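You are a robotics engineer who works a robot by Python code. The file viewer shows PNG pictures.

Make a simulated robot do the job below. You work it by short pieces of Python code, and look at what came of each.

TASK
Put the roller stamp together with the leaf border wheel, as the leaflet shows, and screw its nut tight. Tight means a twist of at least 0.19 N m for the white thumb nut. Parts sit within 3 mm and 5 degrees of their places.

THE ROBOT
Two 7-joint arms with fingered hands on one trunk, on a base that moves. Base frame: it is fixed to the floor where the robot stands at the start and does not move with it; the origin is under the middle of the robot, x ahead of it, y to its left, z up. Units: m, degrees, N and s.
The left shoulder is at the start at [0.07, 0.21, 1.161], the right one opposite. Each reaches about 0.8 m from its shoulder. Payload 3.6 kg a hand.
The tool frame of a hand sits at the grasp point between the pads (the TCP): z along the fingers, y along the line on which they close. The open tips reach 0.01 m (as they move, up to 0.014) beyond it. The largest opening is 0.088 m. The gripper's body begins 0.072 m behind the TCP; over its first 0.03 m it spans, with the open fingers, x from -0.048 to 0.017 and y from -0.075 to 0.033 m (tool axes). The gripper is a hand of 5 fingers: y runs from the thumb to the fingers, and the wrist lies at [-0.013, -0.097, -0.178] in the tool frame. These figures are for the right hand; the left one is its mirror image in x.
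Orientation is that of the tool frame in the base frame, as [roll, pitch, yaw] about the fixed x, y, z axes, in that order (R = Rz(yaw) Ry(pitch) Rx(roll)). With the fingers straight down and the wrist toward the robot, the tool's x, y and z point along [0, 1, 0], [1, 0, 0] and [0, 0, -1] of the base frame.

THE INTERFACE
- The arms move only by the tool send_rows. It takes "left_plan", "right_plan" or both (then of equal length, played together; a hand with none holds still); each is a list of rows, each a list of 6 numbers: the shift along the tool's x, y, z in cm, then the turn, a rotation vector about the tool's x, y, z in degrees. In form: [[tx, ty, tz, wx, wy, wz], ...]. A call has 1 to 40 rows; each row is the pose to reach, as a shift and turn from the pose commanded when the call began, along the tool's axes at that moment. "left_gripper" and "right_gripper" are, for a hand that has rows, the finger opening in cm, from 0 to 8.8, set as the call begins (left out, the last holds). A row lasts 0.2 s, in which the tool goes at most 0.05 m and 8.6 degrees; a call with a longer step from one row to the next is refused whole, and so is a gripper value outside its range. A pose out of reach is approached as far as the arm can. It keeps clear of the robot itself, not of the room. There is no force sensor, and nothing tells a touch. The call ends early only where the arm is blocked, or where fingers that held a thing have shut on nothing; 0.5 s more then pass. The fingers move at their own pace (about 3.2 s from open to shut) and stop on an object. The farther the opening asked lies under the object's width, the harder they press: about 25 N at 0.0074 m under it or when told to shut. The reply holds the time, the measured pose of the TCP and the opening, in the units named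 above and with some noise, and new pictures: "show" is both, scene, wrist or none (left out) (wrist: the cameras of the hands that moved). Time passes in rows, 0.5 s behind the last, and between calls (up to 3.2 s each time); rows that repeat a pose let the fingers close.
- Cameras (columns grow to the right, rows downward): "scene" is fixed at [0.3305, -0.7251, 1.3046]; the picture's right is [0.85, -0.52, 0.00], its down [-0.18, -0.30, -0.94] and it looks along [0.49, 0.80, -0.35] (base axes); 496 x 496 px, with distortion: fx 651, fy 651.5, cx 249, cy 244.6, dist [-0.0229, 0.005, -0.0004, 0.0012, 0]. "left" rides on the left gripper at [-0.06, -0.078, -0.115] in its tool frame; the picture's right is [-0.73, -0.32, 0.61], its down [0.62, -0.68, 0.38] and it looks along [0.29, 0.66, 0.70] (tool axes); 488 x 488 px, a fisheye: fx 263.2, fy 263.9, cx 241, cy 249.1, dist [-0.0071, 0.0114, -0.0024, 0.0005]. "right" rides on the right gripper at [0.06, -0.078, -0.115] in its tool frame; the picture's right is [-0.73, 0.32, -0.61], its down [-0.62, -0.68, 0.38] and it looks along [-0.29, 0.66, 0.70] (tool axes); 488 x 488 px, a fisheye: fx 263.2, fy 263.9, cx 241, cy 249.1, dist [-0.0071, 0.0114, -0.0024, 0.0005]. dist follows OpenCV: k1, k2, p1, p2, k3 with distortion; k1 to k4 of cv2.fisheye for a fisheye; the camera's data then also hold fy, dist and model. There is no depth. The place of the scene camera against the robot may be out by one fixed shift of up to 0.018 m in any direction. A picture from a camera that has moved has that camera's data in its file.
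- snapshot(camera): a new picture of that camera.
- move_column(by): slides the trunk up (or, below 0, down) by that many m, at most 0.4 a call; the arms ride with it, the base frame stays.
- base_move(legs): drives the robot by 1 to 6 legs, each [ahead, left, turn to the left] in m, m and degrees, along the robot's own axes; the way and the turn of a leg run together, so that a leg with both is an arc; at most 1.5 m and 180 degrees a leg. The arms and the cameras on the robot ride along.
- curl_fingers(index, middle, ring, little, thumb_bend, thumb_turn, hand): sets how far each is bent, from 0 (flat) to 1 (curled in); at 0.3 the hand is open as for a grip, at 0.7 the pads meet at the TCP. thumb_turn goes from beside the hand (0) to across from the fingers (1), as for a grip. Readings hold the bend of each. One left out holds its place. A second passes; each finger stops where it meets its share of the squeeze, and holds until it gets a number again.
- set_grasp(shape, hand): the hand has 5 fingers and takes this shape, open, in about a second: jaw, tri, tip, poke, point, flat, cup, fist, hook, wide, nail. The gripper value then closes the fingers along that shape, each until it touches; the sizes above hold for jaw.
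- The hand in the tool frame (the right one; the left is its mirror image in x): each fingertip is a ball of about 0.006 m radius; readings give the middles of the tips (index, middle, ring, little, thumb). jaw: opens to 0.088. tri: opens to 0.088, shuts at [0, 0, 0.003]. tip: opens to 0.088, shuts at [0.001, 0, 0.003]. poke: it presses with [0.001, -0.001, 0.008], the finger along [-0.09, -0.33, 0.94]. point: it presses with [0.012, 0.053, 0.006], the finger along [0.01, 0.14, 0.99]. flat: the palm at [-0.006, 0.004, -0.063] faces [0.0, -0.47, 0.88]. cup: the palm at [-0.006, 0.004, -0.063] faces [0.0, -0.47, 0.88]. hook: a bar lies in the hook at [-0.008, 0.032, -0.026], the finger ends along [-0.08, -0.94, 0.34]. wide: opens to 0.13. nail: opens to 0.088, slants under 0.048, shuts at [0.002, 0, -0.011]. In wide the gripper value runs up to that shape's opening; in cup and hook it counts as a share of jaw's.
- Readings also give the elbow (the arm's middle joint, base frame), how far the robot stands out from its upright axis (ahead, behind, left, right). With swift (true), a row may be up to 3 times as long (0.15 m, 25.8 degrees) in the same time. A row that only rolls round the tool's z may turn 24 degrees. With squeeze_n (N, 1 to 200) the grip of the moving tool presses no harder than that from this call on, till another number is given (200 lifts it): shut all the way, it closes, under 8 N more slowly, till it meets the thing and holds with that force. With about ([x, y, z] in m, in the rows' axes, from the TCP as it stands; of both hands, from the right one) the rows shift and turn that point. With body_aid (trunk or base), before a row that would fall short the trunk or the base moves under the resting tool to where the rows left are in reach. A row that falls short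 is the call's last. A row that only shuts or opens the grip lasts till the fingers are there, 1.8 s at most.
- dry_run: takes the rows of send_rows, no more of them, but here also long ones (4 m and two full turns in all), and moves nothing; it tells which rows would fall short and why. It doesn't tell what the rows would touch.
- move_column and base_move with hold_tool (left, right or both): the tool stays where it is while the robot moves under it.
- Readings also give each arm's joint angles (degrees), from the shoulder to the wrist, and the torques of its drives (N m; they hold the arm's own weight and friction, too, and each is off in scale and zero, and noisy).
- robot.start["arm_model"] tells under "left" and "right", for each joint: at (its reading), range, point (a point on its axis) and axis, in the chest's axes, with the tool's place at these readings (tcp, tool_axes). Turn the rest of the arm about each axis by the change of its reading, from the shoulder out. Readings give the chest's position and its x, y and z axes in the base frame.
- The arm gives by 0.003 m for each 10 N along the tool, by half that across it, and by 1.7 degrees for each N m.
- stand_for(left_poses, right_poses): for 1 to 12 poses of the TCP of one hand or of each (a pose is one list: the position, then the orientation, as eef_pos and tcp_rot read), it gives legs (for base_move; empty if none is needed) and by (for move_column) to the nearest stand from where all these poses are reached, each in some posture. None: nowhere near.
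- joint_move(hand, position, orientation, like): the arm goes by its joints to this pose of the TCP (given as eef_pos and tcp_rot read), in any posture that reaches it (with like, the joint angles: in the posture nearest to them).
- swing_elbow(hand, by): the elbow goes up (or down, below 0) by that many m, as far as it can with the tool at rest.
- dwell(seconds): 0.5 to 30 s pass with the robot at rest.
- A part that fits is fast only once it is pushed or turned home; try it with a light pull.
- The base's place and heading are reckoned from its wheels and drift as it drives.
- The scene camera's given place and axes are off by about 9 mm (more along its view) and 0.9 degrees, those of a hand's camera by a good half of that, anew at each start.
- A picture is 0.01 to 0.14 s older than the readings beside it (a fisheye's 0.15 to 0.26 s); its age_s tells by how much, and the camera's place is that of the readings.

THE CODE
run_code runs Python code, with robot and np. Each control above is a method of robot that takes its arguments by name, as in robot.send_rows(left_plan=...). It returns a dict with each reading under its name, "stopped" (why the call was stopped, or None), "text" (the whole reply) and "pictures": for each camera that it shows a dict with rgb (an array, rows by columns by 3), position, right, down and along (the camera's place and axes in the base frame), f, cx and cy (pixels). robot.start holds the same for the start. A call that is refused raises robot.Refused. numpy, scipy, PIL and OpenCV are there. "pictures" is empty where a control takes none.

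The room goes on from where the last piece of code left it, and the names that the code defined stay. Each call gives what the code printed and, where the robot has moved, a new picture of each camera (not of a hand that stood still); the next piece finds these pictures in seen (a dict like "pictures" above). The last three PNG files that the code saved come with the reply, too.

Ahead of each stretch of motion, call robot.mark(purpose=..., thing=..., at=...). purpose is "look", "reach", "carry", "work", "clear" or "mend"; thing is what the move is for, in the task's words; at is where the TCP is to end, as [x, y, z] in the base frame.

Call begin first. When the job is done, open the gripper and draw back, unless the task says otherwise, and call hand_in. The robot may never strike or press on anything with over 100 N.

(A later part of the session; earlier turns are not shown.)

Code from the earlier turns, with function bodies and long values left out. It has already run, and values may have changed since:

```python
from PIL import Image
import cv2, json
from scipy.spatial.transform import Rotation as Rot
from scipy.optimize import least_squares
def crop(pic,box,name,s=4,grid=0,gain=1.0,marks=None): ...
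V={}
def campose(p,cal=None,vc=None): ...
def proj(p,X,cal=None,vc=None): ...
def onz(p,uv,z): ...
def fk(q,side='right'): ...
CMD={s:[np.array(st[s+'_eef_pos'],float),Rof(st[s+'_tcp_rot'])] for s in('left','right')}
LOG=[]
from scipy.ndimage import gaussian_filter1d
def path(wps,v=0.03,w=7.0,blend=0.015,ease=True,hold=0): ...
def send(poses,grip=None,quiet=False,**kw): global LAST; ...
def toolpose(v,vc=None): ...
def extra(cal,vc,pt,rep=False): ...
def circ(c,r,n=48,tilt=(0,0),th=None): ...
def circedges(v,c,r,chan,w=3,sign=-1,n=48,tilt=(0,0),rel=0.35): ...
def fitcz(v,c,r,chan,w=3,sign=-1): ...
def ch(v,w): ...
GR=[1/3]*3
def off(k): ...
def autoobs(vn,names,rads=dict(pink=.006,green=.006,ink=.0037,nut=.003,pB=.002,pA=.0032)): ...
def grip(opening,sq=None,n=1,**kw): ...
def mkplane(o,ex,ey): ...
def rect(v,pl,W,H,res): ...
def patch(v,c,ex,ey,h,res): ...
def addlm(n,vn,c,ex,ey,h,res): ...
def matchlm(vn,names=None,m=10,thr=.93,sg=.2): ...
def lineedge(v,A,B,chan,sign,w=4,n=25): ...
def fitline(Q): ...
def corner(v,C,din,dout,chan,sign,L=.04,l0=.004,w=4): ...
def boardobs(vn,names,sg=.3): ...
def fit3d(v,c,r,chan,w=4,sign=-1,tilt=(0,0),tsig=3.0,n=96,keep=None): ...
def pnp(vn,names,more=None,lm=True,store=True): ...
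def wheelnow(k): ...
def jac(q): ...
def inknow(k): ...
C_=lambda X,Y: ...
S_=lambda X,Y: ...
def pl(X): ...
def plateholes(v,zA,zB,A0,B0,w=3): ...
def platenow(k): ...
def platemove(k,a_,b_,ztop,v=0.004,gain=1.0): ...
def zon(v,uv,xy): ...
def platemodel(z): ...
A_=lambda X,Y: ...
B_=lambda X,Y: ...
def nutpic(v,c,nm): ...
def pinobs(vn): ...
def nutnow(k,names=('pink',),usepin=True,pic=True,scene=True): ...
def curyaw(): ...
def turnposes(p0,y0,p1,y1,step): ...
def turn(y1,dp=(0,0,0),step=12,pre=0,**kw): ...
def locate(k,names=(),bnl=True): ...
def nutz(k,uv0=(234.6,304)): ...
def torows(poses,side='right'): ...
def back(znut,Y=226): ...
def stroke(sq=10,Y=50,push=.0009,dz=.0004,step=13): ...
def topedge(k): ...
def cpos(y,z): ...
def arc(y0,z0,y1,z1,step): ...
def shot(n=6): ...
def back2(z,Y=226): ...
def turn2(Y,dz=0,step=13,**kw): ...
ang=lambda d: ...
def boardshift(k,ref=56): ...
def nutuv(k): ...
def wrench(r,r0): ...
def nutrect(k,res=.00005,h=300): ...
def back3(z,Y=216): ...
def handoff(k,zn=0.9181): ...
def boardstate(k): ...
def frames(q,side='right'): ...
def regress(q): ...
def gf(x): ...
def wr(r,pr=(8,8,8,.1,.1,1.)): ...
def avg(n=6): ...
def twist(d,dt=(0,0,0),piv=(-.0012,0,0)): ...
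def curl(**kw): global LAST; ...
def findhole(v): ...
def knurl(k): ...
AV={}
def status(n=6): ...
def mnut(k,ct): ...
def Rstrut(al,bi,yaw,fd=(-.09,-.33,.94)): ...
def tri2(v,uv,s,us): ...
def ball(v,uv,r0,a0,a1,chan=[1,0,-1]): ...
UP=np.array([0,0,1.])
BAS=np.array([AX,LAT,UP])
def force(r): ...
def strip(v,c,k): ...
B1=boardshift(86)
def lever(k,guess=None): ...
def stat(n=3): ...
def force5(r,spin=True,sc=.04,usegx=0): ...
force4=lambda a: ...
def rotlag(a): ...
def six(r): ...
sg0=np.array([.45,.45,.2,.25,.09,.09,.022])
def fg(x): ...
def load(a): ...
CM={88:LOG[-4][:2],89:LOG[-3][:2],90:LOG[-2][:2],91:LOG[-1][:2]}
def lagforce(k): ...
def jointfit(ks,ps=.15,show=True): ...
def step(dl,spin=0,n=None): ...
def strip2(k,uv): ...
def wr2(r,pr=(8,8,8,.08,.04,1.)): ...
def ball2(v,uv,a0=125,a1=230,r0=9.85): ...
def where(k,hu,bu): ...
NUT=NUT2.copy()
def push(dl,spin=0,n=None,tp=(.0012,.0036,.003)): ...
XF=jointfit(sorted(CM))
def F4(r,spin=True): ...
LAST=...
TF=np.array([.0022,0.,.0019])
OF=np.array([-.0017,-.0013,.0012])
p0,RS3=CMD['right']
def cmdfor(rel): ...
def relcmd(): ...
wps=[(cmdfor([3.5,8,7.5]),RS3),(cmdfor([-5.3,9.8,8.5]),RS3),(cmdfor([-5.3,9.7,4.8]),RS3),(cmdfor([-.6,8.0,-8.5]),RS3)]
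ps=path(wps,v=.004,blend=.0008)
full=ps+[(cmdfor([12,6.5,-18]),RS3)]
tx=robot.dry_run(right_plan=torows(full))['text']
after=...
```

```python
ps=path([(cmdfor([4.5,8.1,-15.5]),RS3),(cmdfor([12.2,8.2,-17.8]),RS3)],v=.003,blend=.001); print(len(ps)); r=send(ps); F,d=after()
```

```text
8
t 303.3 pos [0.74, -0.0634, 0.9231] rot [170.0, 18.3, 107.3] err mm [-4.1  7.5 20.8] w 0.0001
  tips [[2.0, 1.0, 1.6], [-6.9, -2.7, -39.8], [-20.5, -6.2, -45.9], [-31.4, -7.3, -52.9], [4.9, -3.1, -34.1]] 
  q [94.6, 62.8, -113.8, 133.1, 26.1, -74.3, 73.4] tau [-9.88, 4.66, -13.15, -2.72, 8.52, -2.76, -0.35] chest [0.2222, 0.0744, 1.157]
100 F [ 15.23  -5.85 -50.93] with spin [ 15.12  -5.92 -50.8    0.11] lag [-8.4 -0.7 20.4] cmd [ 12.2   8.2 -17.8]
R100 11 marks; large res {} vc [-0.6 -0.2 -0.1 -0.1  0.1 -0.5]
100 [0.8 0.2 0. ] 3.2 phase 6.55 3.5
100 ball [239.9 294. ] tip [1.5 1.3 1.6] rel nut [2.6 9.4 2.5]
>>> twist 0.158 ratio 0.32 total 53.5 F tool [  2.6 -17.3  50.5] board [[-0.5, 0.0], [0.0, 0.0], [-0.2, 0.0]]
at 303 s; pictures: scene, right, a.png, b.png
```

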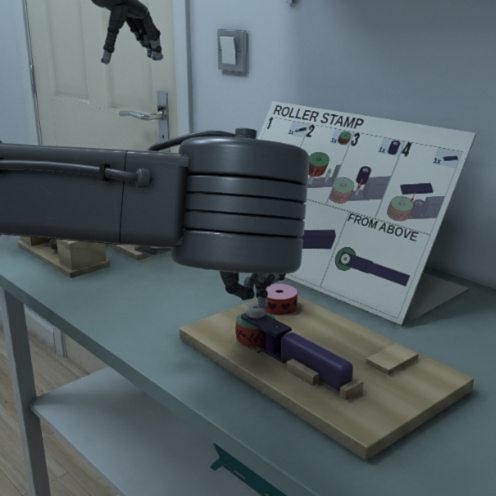

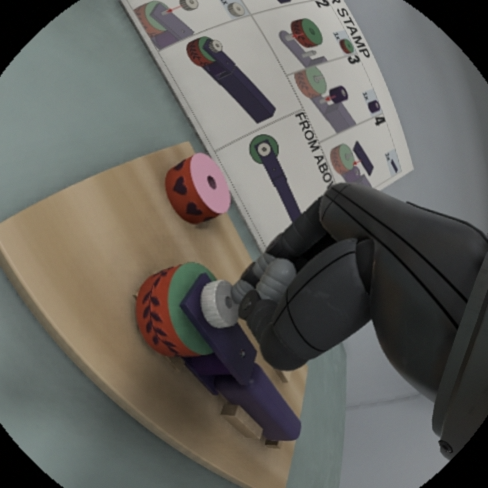

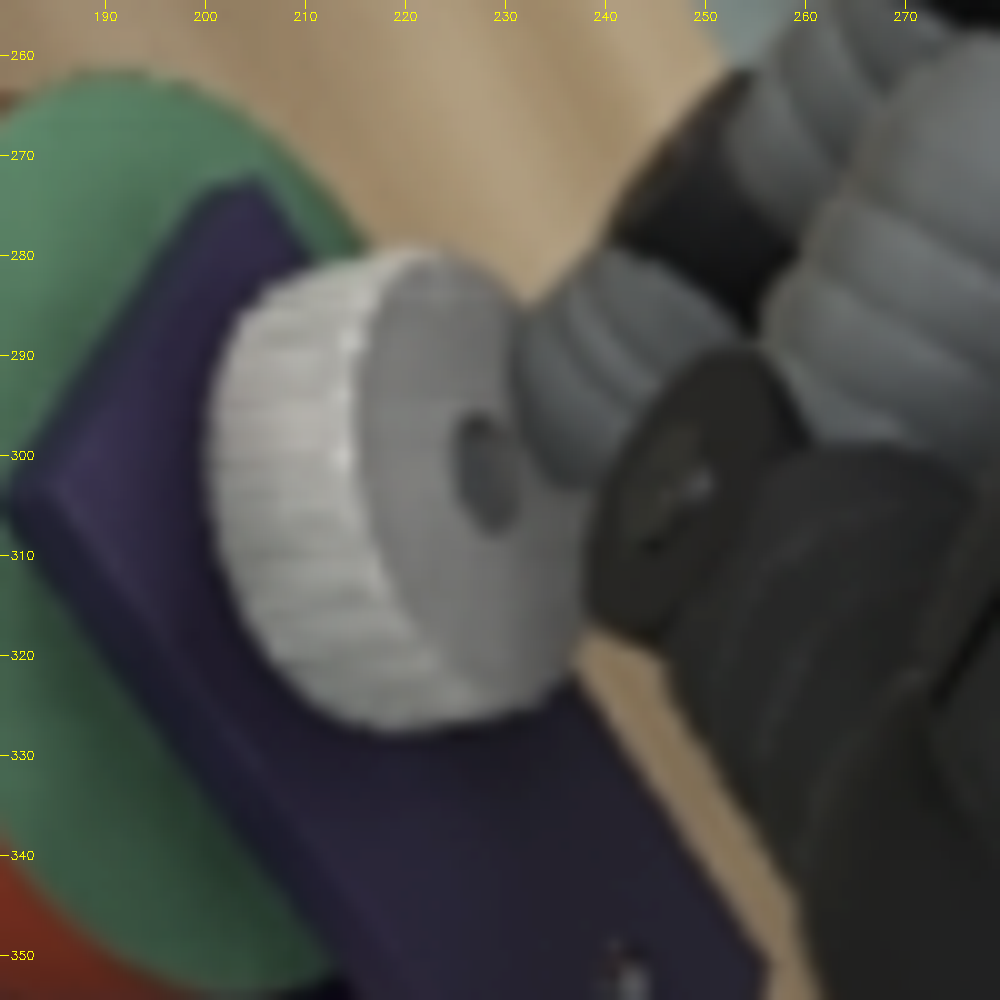

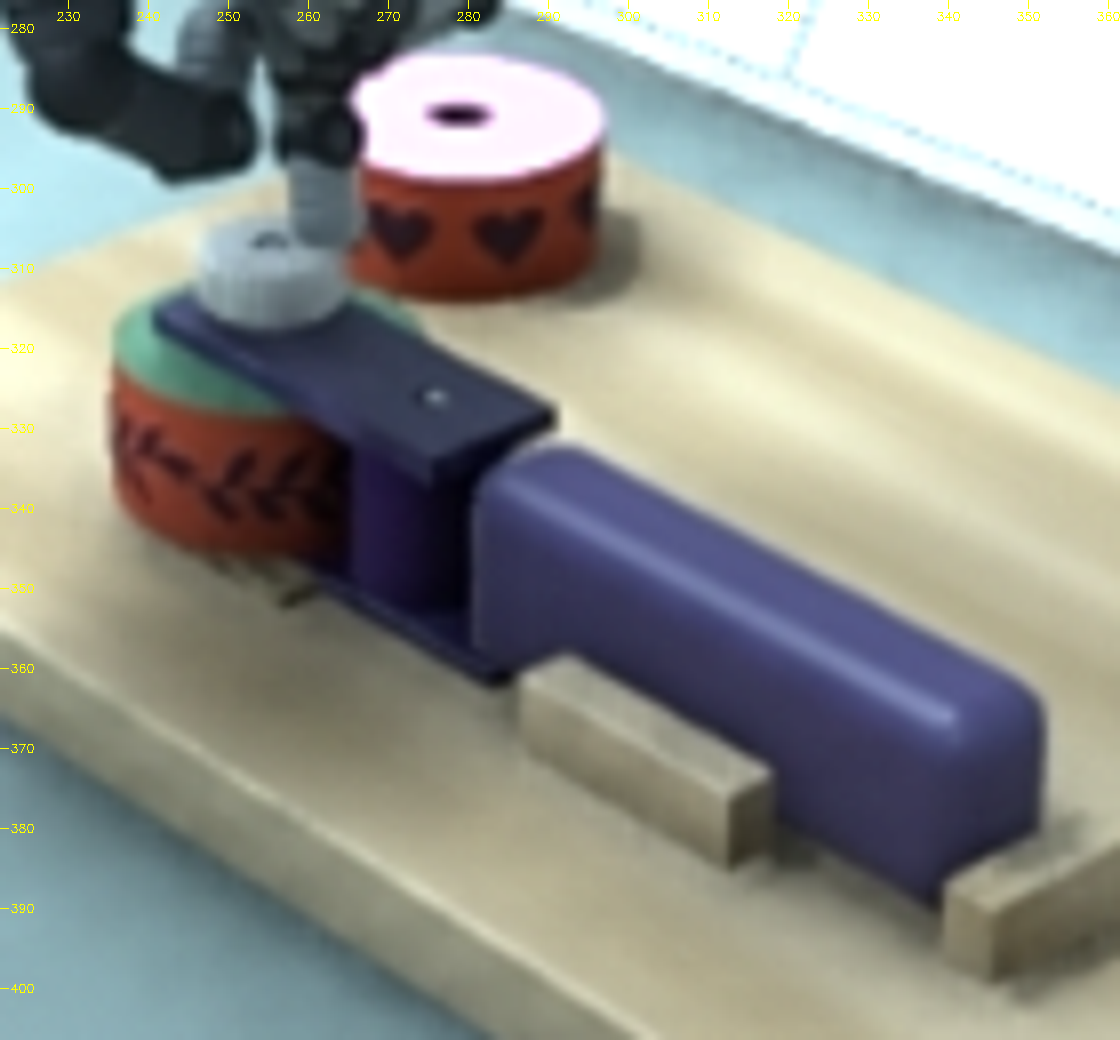

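```python
LAST=robot.dwell(seconds=0.5); print(LAST['time'],F4(LAST),LAST['right_eef_pos'],LAST['right_fingertips'][0])
F,d=after()
ims=[]
for k in range(56,84):
    if 'R%d'%k not in V: continue
    v=V['R%d'%k]; im=Image.fromarray(np.clip(v['rgb'].astype(float)*1.15,0,255).astype(np.uint8)).crop((190,255,280,345)).resize((270,270),Image.BICUBIC); im=np.array(im)
    cv2.putText(im,'%d y%.0f'%(k,np.degrees(np.arctan2(v['cmd'][1][1,0],v['cmd'][1][0,0]))%360),(5,20),0,.6,(255,255,0),2); ims.append(im)
while len(ims)%6: ims.append(ims[0]*0)
Image.fromarray(np.vstack([np.hstack(ims[i:i+6]) for i in range(0,len(ims),6)])).save('c.png')
```

```text
303.8 [ 13.96  -8.79 -51.7    0.1 ] [0.7413, -0.0631, 0.9212] [0.0018, -0.0006, 0.0013]
101 F [ 14.05  -8.72 -51.83] with spin [ 13.96  -8.79 -51.7    0.1 ] lag [-8.5  0.6 18.5] cmd [ 12.2   8.2 -17.8]
R101 11 marks; large res {} vc [-0.9 -0.6 -0.8  0.5 -0.7 -0.2]
101 [ 0.5 -0.1  0. ] 3.18 phase 6.27 3.2
101 ball [240.2 293.7] tip [1.6 1.2 1.2] rel nut [ 3.5 10.2  2.1]
>>> twist 0.174 ratio 0.32 total 54.4 F tool [  4.5 -20.   50.4] board [[-0.5, 0.0], [0.0, 0.0], [-0.2, 0.0]]
at 304 s; pictures: scene, a.png, b.png, c.png
```

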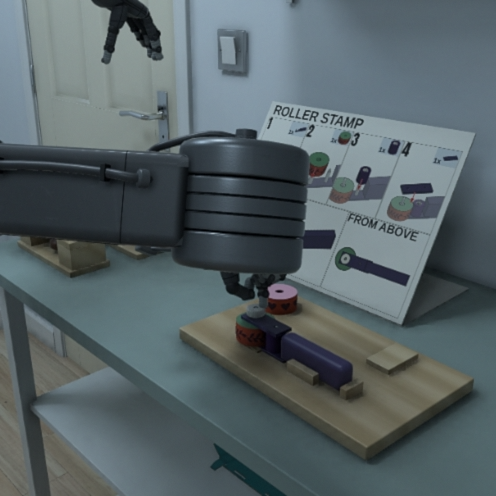

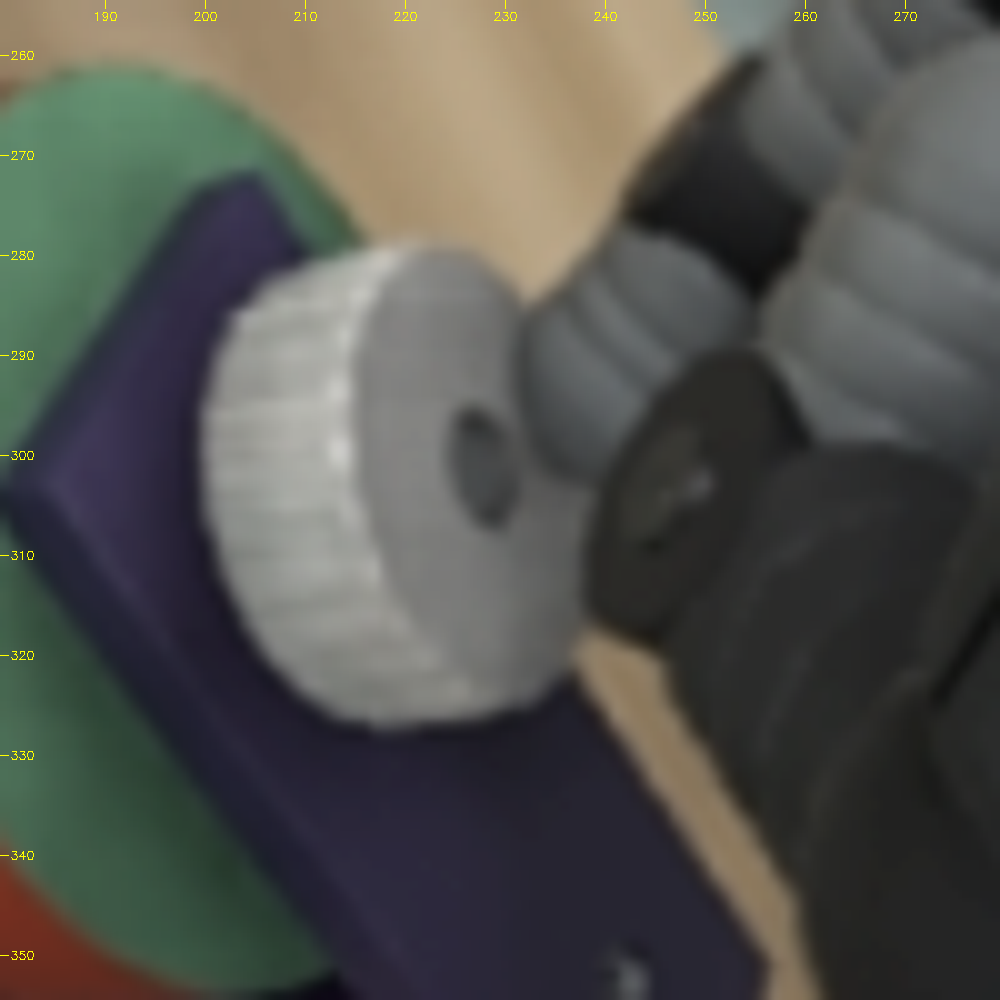

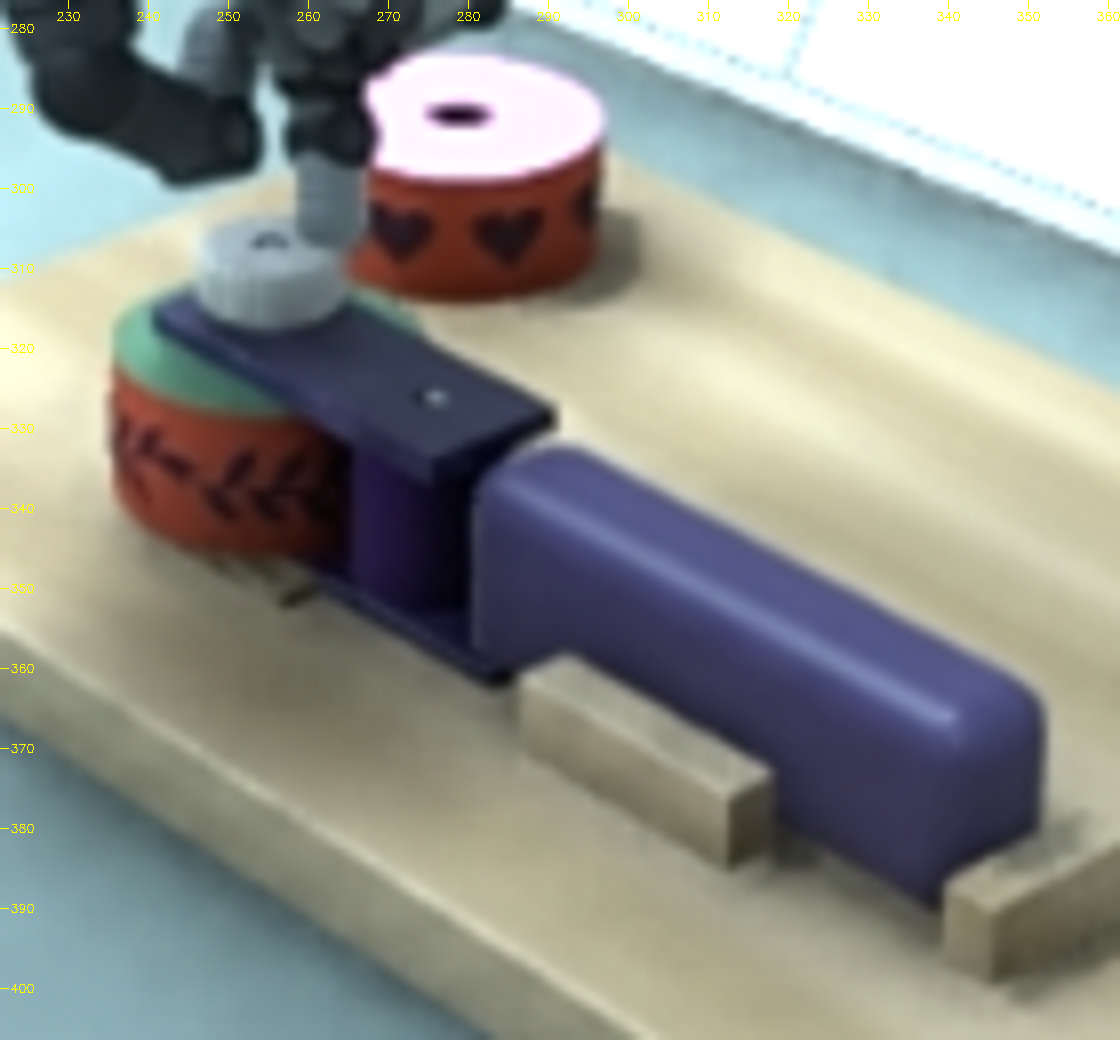

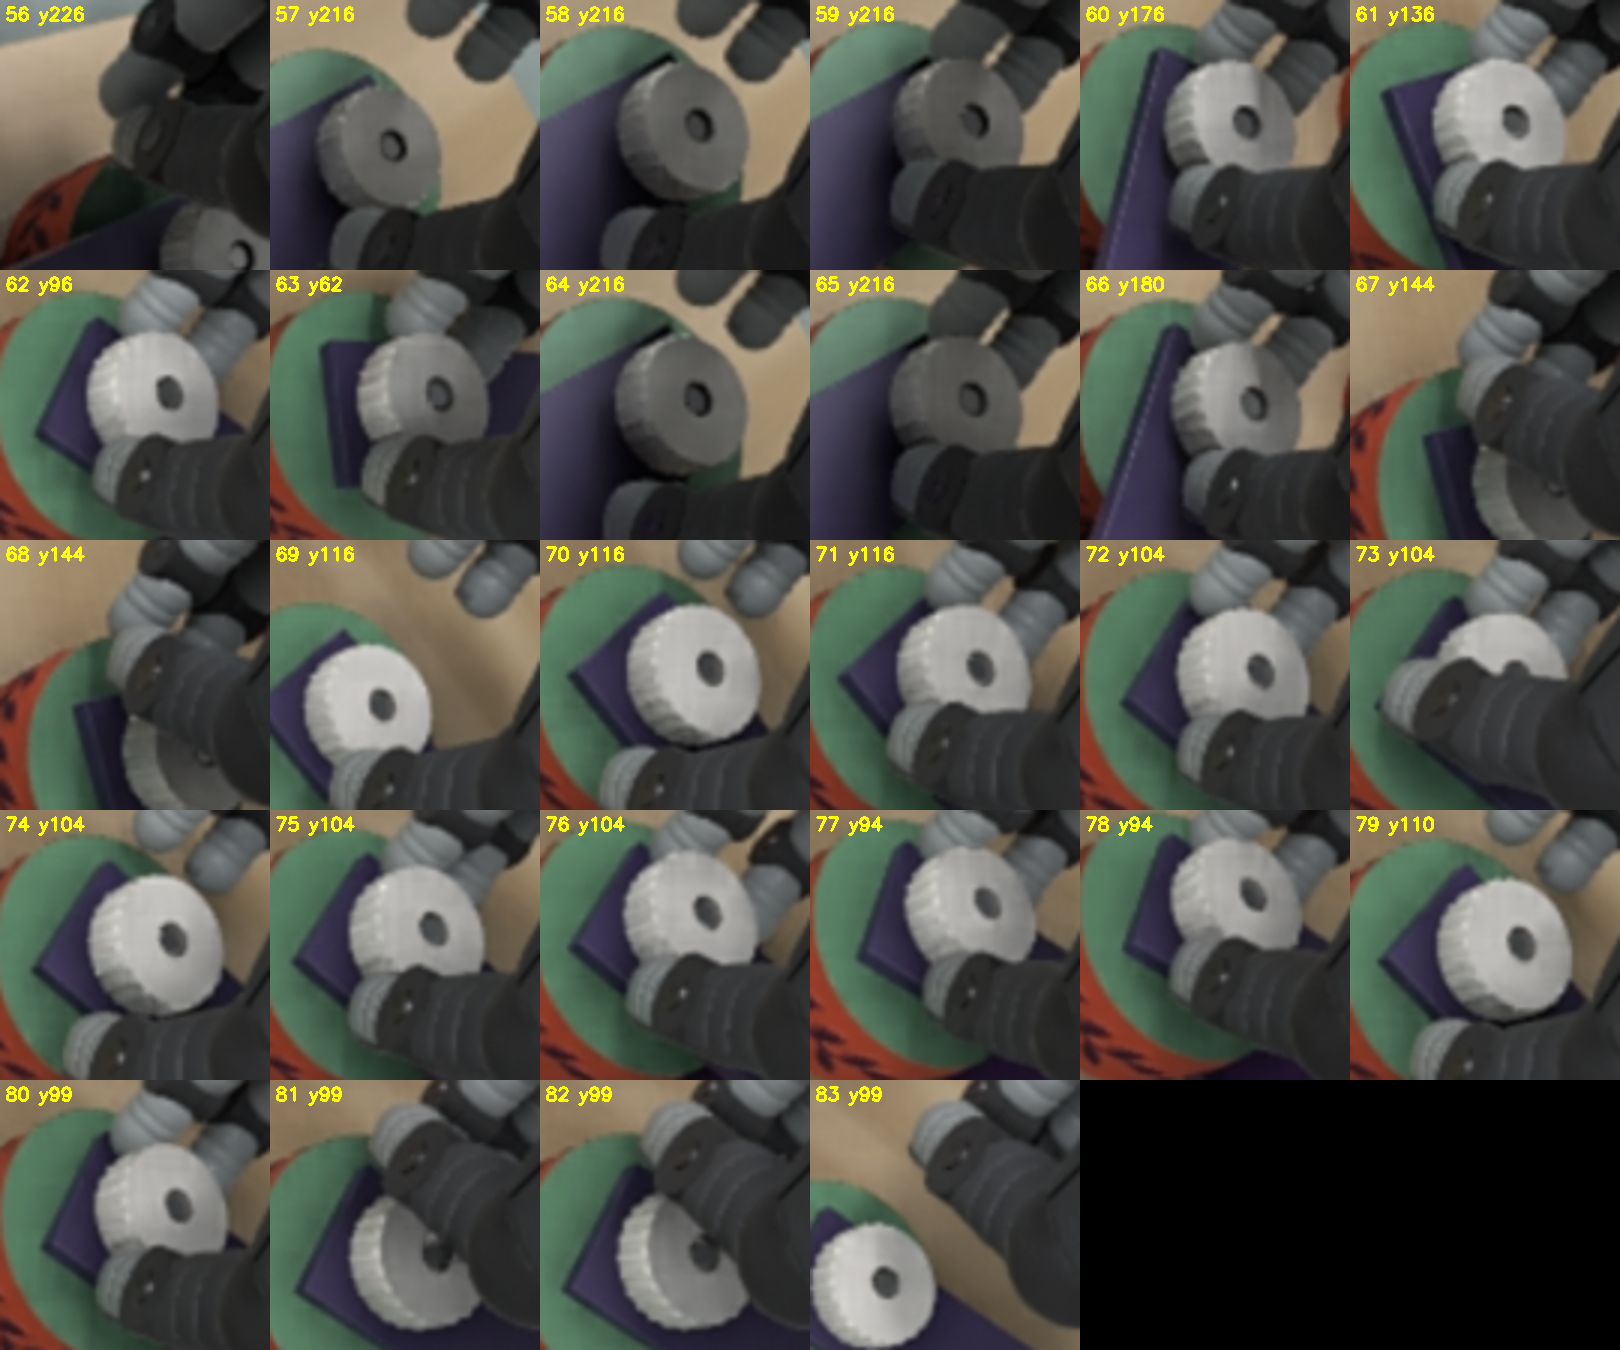

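```python
robot.mark(purpose="clear",thing="white thumb nut",at=[float(x) for x in cmdfor([2,9,22])])
ps=[(cmdfor(q),RS3) for q in([8.6,8.8,-8],[5.5,9.4,1],[3.8,9.6,8],[3,9.4,14],[2.3,9.1,19],[2,9,22])]
r=send(ps); k=shot(10); v=V['R%d'%k]; s=V['S%d'%k]; pnp('R%d'%k,[],store=False); im,c=strip2(k,proj(v,NUT)[0]); print(c,F4(LAST))
crop(v,(160,255,280,375),'a.png',8,10,1.2); crop(s,(222,257,362,407),'b.png',7,10,2.0)
for nm in(96,97,98,99,100,101):
    a=AV[nm]; Rc=np.array(a['chest axes']).T; p,Rt,_=fk(a['right_joint angles']); pw=np.array(a['chest position'])+Rc@p
    sag=BAS@(np.array(a['right_eef_pos'])-pw)*1e3-[1.4,2,-2.6]; lg,bd,_=lagforce(nm); z=BAS@CM[nm][1][:,2]
    print(nm,'sag',sag.round(1),'force along tool by give',round(-((lg-bd-sag)@z)/.3,1),'by torques',round(F4(a,False)@z,1))
```

```text
t 305.7 pos [0.7403, -0.0616, 0.9439] rot [171.4, 18.5, 107.3] err mm [-3.1 -0.9  1.8] w 0.0001
  tips [[2.4, -1.8, 2.2], [-6.9, -2.7, -39.8], [-20.5, -6.2, -45.9], [-31.4, -7.3, -52.9], [4.9, -3.1, -34.1]] 
  q [97.3, 62.4, -110.9, 134.7, 32.2, -77.6, 71.0] tau [9.89, -1.34, 5.97, 0.43, -0.69, 0.07, -0.03] chest [0.2272, 0.0691, 1.1591]
R102 12 marks; large res {} vc [-0.8  0.5 -0.3  0.  -0.4 -0.3]
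102 [ 0.3 -1.1  0. ] 3.23 phase 6.89 3.5
[ 0.7313 -0.0603  0.9189] [-0.23 -0.47  0.4  -0.08]
96 sag [-1.4  1.2  0.3] force along tool by give 28.2 by torques 25.2
97 sag [-1.7 -1.2  1.4] force along tool by give 42.3 by torques 36.8
98 sag [-0.1  0.8  0.4] force along tool by give 48.6 by torques 38.1
99 sag [-1.1  0.4 -0.3] force along tool by give 21.4 by torques 27.5
100 sag [ 0.1 -1.4  3.3] force along tool by give 45.4 by torques 50.9
101 sag [-0.5 -0.7  1.4] force along tool by give 45.4 by torques 50.9
at 306 s; pictures: scene, right, left, a.png, b.png
```

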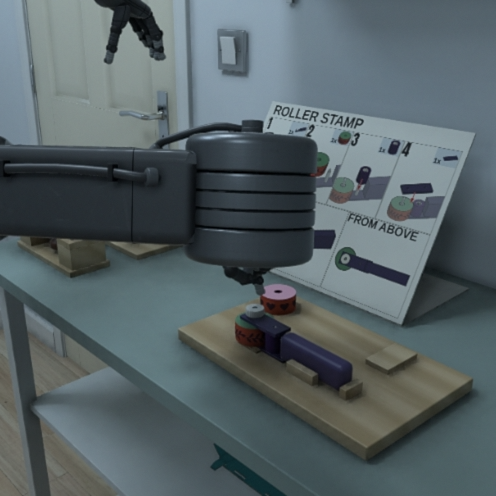

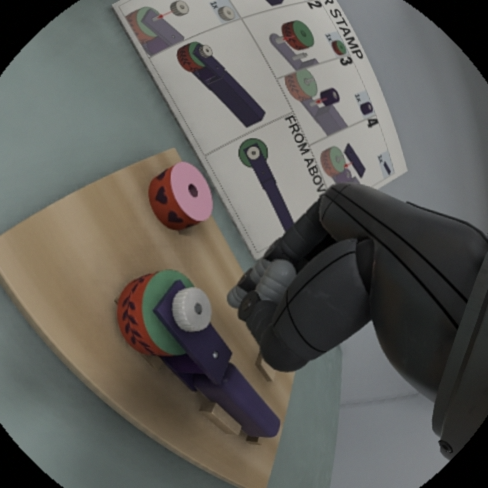

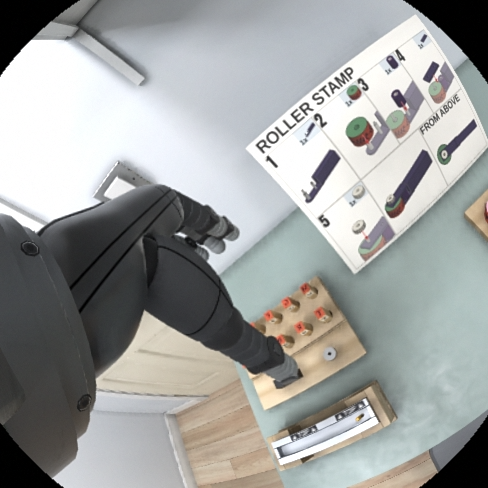

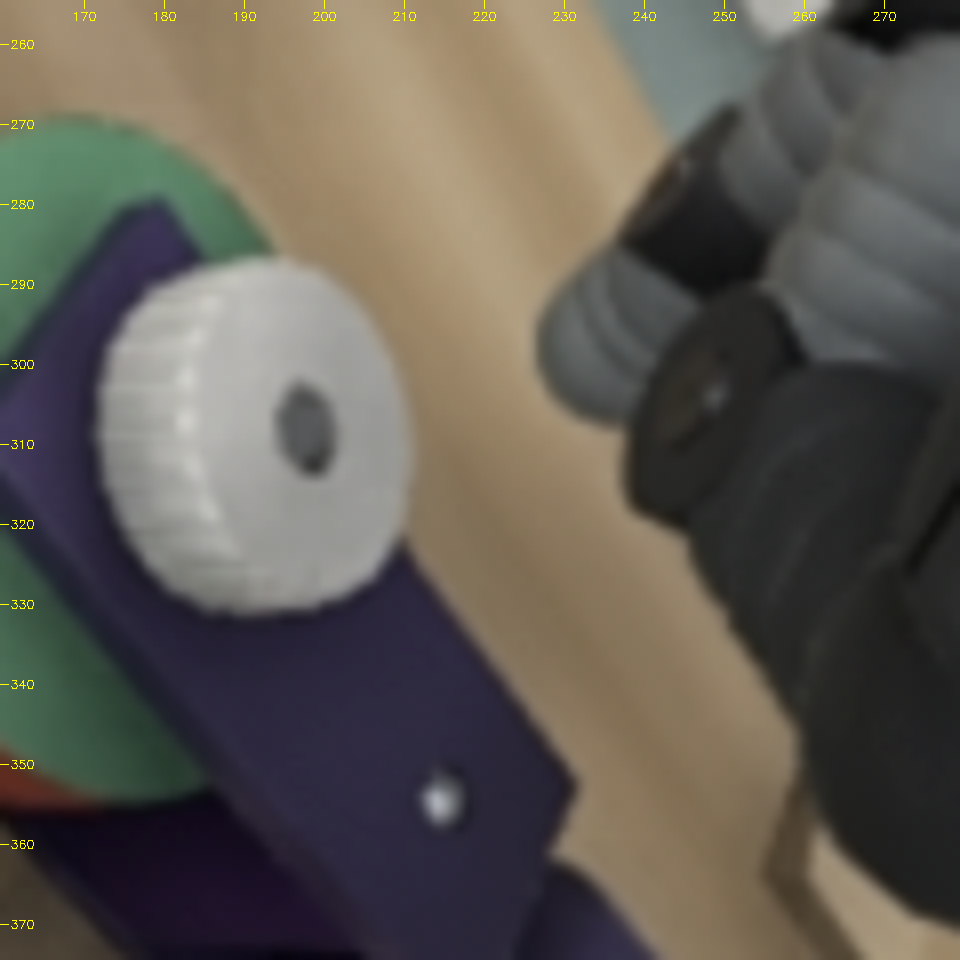

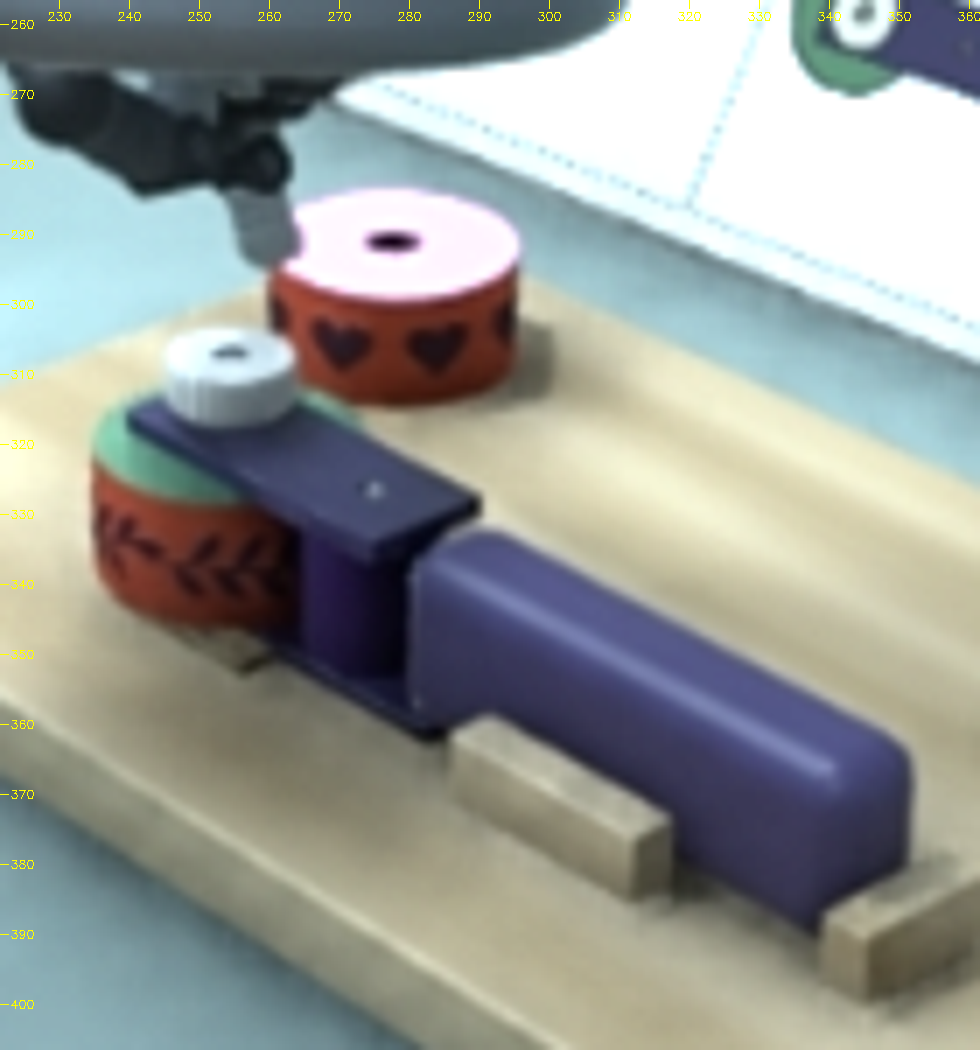

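```python
HU={57:(393,145),58:(698,125),59:(974,122),60:(1245,122),61:(1516,122),62:(170,392),63:(439,393),64:(697,399),65:(973,400),66:(1254,404),69:(382,705),70:(710,668),71:(980,667),72:(1260,670),74:(173,940),79:(1522,943),80:(178,1207),83:(886,1282)}
ims=[]
for k,(a_,b_) in HU.items():
    v=V['R%d'%k]; uv=(190+(a_%270+.5)/3-.5,255+(b_%270+.5)/3-.5)
    c,r_,e=fitcz(v,onz(v,uv,.9186),.0032,ch(v,GR),3,1); yaw=np.degrees(np.arctan2(v['cmd'][1][1,0],v['cmd'][1][0,0]))%360
    th=np.radians(yaw+np.arange(-50,110,.15)); rows=[]; g=v['rgb'].astype(np.float32).mean(2)
    for rr,dz_ in [(r_,0) for r_ in np.arange(.010,.0121,.0002)]+[(.0121,d) for d in np.arange(0,.010,.0002)]:
        u=proj(v,circ(c-[0,0,dz_],rr,th=th)).astype(np.float32); rows.append(cv2.remap(g,u[None,:,0],u[None,:,1],cv2.INTER_CUBIC)[0])
    I=np.array(rows); H=I/gaussian_filter1d(I,50,axis=1)-1
    sl=slice(270,700); z=(H[15:45,sl].mean(0)*np.hanning(430)*np.exp(-24j*th[sl])).sum(); z2=(H[8:12,sl].mean(0)*np.hanning(430)*np.exp(-24j*th[sl])).sum()
    p1_,p2_=[-np.degrees(np.angle(q))/24 for q in(z,z2)]
    print(k,'yaw',round(yaw),'world phase side',round(p1_%15,1),round(abs(z),1),'top',round(p2_%15,1),round(abs(z2),1),'| in hand',round((p1_-yaw)%15,1),round((p2_-yaw)%15,1))
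    im=cv2.cvtColor(np.clip(128+H*1200,0,255).astype(np.uint8),cv2.COLOR_GRAY2RGB); cv2.putText(im,str(k),(5,30),0,.7,(255,0,0),2)
    for a in range(0,400,15):
        X=int((a-yaw+50)/.15); cv2.line(im,(X,0),(X,8),(255,255,0),1)
    ims.append(im)
Image.fromarray(np.vstack(ims)).save('c.png')
```

```text
57 yaw 216 world phase side 11.7 4.5 top 0.6 4.5 | in hand 5.7 9.6
58 yaw 216 world phase side 12.0 4.3 top 14.8 3.2 | in hand 6.0 8.8
59 yaw 216 world phase side 12.3 4.5 top 2.0 1.5 | in hand 6.3 11.0
60 yaw 176 world phase side 10.7 6.5 top 14.2 4.2 | in hand 14.7 3.2
61 yaw 136 world phase side 13.0 2.5 top 2.2 2.7 | in hand 12.0 1.2
62 yaw 96 world phase side 3.4 3.0 top 2.8 3.1 | in hand 12.4 11.8
63 yaw 62 world phase side 12.2 6.0 top 11.7 3.9 | in hand 10.2 9.7
64 yaw 216 world phase side 8.7 2.4 top 10.9 4.2 | in hand 2.7 4.9
65 yaw 216 world phase side 6.8 1.9 top 11.3 1.8 | in hand 0.8 5.3
66 yaw 180 world phase side 5.8 8.2 top 8.9 6.5 | in hand 5.8 8.9
69 yaw 116 world phase side 10.6 0.9 top 10.8 2.5 | in hand 14.6 14.8
70 yaw 116 world phase side 9.6 0.9 top 10.8 4.0 | in hand 13.6 14.8
71 yaw 116 world phase side 9.2 0.4 top 11.2 4.5 | in hand 13.2 0.2
72 yaw 104 world phase side 12.3 1.7 top 10.9 3.8 | in hand 13.3 11.9
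74 yaw 104 world phase side 11.5 2.6 top 11.4 3.0 | in hand 12.5 12.4
79 yaw 110 world phase side 10.8 2.1 top 10.5 3.3 | in hand 5.8 5.5
80 yaw 99 world phase side 11.7 3.0 top 11.1 3.5 | in hand 2.7 2.1
83 yaw 99 world phase side 12.4 3.4 top 12.0 3.4 | in hand 3.4 3.0
at 306 s; pictures: c.png
```

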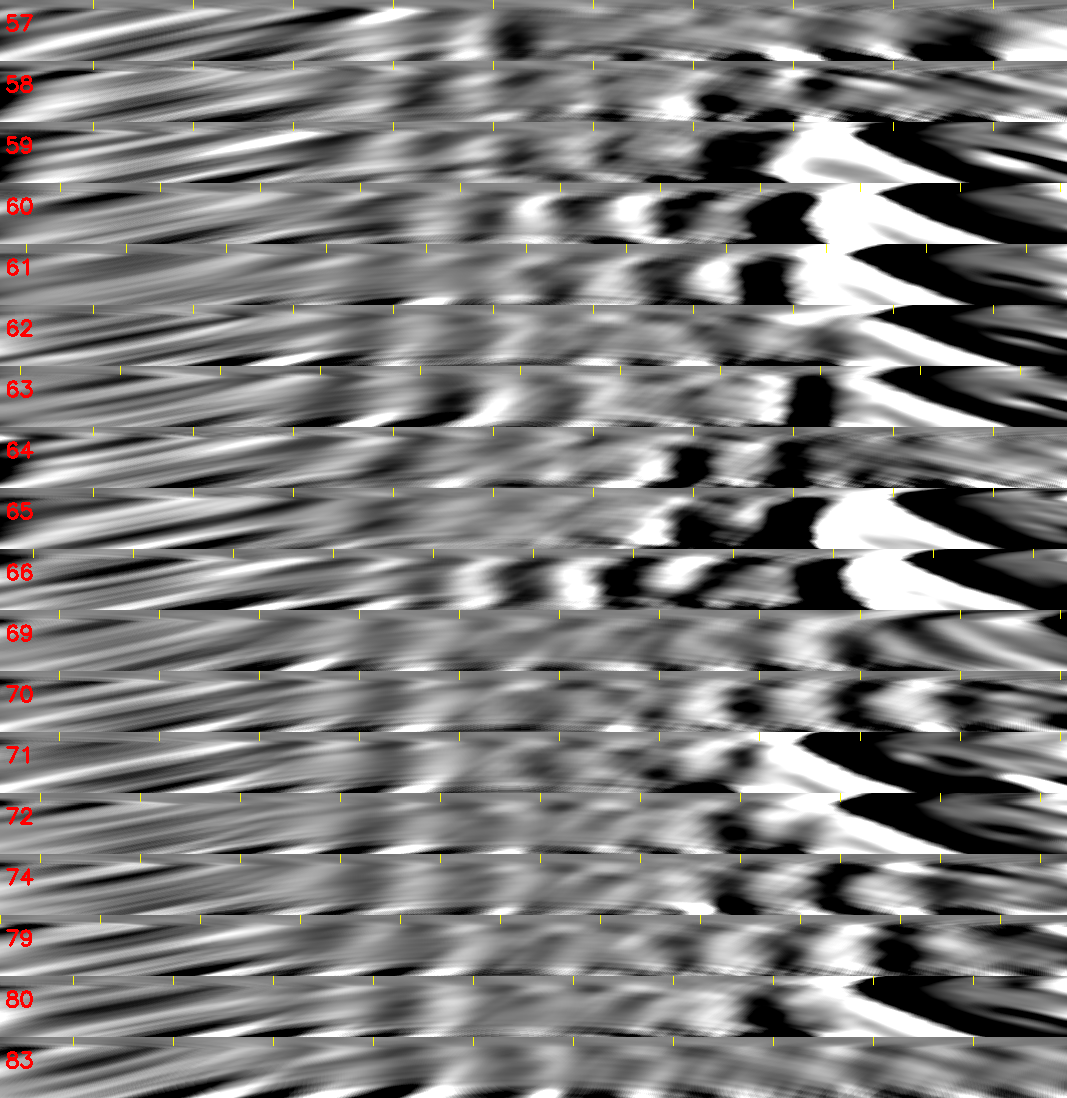

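```python
def big(k,box,s=9,g=1.9):
    return np.array(Image.fromarray(np.clip(V['R%d'%k]['rgb'].astype(float)*g,0,255).astype(np.uint8)).crop(box).resize(((box[2]-box[0])*s,(box[3]-box[1])*s),Image.BICUBIC))
Image.fromarray(np.hstack([big(58,(200,260,275,335)),big(64,(200,260,275,335))])).save('a.png')
Image.fromarray(np.hstack([big(100,(170,260,275,400),6,1.5),big(102,(145,262,250,402),6,1.5)])).save('b.png')
for k in(57,58,59,60,61,62,63,64,65,66,69,70,71,74,79,80,83):
    v=V['R%d'%k]; a_,b_=HU[k]; uv=(190+(a_%270+.5)/3-.5,255+(b_%270+.5)/3-.5)
    c,r_,e=fitcz(v,onz(v,uv,.9186),.0032,ch(v,GR),3,1)
    try: w,rw,ew=fitcz(v,np.r_[c[:2],.8997],.0263,ch(v,[-1,1,0]),3,-1)
    except Exception as ex: print(k,'fail'); continue
    o=campose(v)[0]; dd=c-o; h=dd[:2]/np.linalg.norm(dd[:2]); s_=((w-o)[:2]@h)/(dd[:2]@h)
    print(k,'nut top over wheel axis',round((o+dd*s_)[2]*1e3,2),'wheel r',round(rw*1e3,2),round(ew,2))
```

```text
57 nut top over wheel axis 918.01 wheel r 26.48 0.16
58 nut top over wheel axis 918.02 wheel r 27.01 0.13
59 nut top over wheel axis 918.57 wheel r 26.29 0.21
60 nut top over wheel axis 918.31 wheel r 26.65 0.16
61 nut top over wheel axis 918.37 wheel r 26.8 0.06
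62 nut top over wheel axis 918.07 wheel r 26.31 0.06
63 nut top over wheel axis 918.0 wheel r 26.72 0.06
64 nut top over wheel axis 917.87 wheel r 26.98 0.13
65 nut top over wheel axis 918.02 wheel r 26.49 0.13
66 nut top over wheel axis 917.99 wheel r 26.33 0.11
69 nut top over wheel axis 917.89 wheel r 26.46 0.07
70 nut top over wheel axis 917.77 wheel r 26.41 0.06
71 nut top over wheel axis 917.85 wheel r 26.44 0.06
74 nut top over wheel axis 917.94 wheel r 26.44 0.06
79 nut top over wheel axis 918.28 wheel r 26.51 0.07
80 nut top over wheel axis 918.47 wheel r 26.6 0.18
83 nut top over wheel axis 918.11 wheel r 26.49 0.07
at 306 s; pictures: a.png, b.png
```

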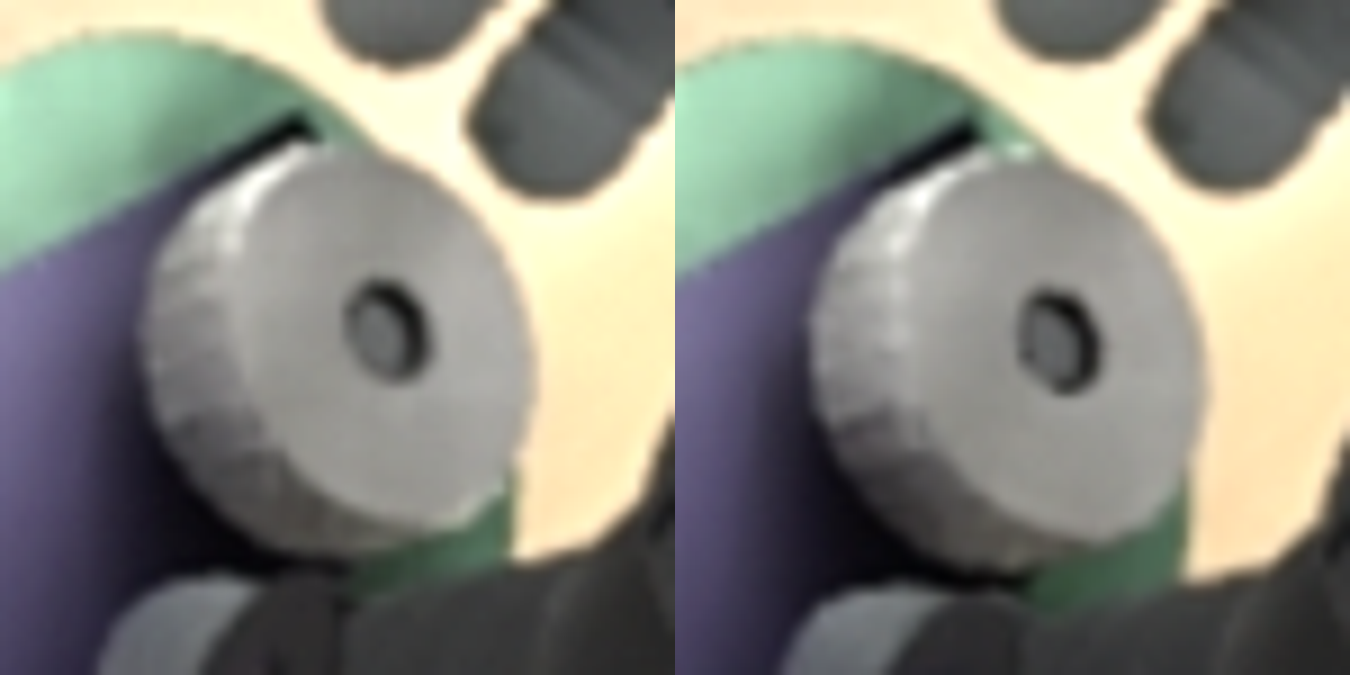

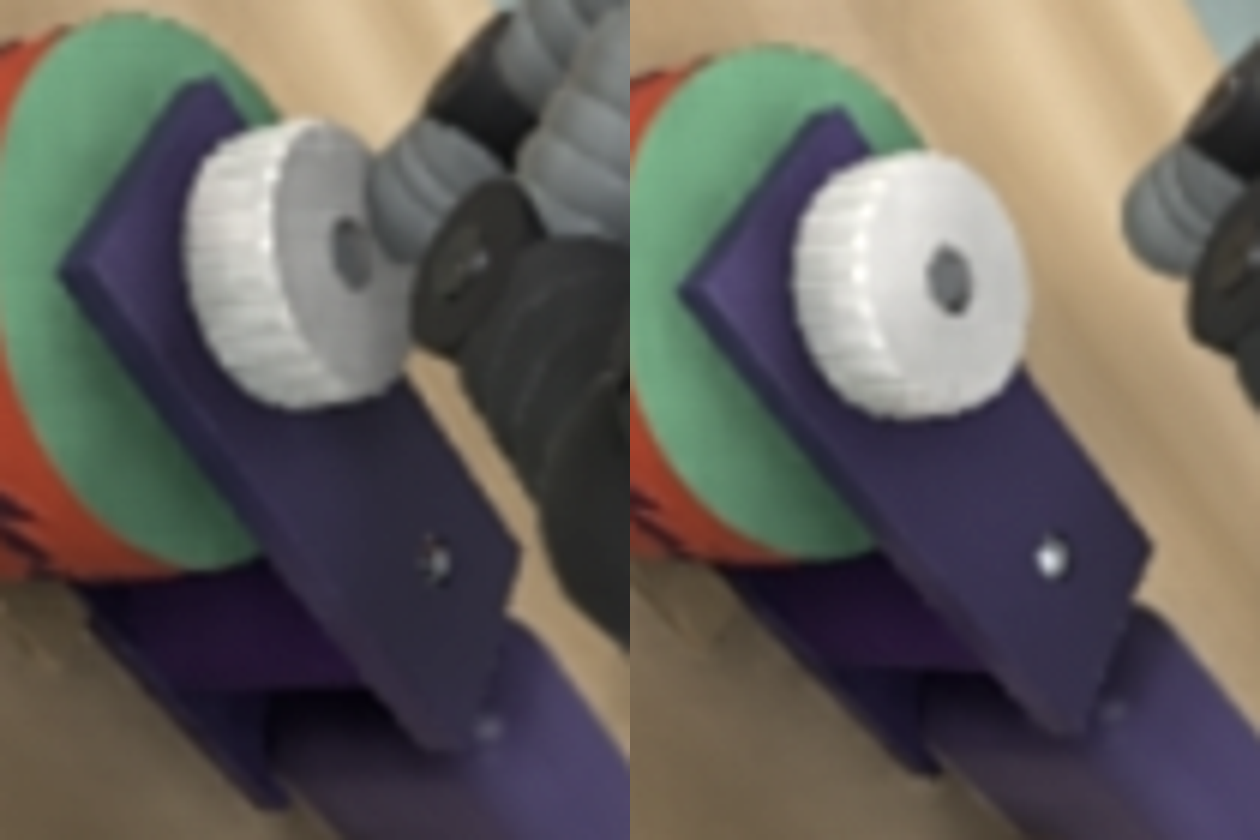

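```python
def shift(k0,k1,box):
    A=V['S%d'%k0]['rgb'].astype(np.float32).mean(2); Bm=V['S%d'%k1]['rgb'].astype(np.float32).mean(2)
    X,Y=np.meshgrid(np.arange(box[0],box[2],.5),np.arange(box[1],box[3],.5)); X=X.astype(np.float32);Y=Y.astype(np.float32)
    from scipy.ndimage import map_coordinates as mc
    a=mc(np.log(A+5),[Y,X],order=3)
    def f(x): return (mc(np.log(Bm+5),[Y+x[1],X+x[0]],order=3)*x[2]+x[3]-a).ravel()
    return least_squares(f,[0.01,0.01,1,0],diff_step=1e-2,x_scale=1).x[:2].round(2)
BX=dict(nut=(245,310,263,320),cover_head=(238,313,246,321),cover_tail=(268,331,280,339),wheel=(238,331,262,343),handle_top=(284,330,300,337),handle_foot=(276,356,287,364),handle_end=(340,358,355,370),cradle=(306,370,320,386),board=(364,445,376,460))
for k0,k1 in((95,99),(95,100),(95,101),(86,89)):
    print(k0,k1,{n:shift(k0,k1,b).tolist() for n,b in BX.items()})
A=[np.array(Image.fromarray(np.clip(V['S%d'%k]['rgb'].astype(float)*2.1,0,255).astype(np.uint8)).crop((230,298,300,368)).resize((700,700),Image.BICUBIC)) for k in(95,100)]
Image.fromarray(np.hstack(A)).save('a.png')
```

```text
95 99 {'nut': [0.19, 0.58], 'cover_head': [0.21, 0.66], 'cover_tail': [0.5, 0.37], 'wheel': [0.17, 0.29], 'handle_top': [0.65, 0.21], 'handle_foot': [0.05, 0.17], 'handle_end': [0.76, 0.07], 'cradle': [0.02, -0.09], 'board': [-0.03, 0.13]}
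95 100 {'nut': [0.18, 0.62], 'cover_head': [0.2, 0.68], 'cover_tail': [0.52, 0.47], 'wheel': [0.3, 0.29], 'handle_top': [0.46, 0.22], 'handle_foot': [-0.11, 0.25], 'handle_end': [0.79, 0.21], 'cradle': [-0.01, -0.11], 'board': [-0.02, 0.1]}
95 101 {'nut': [0.12, 0.62], 'cover_head': [0.16, 0.67], 'cover_tail': [0.47, 0.42], 'wheel': [0.27, 0.3], 'handle_top': [0.43, 0.22], 'handle_foot': [-0.12, 0.26], 'handle_end': [0.78, 0.21], 'cradle': [0.0, -0.1], 'board': [0.0, 0.1]}
86 89 {'nut': [-0.06, 0.71], 'cover_head': [-0.27, 0.6], 'cover_tail': [-0.18, 0.39], 'wheel': [-0.24, 0.5], 'handle_top': [-0.17, 0.44], 'handle_foot': [-0.23, 0.37], 'handle_end': [0.11, 0.45], 'cradle': [-0.04, -0.07], 'board': [0.04, 0.01]}
at 306 s; pictures: a.png
```

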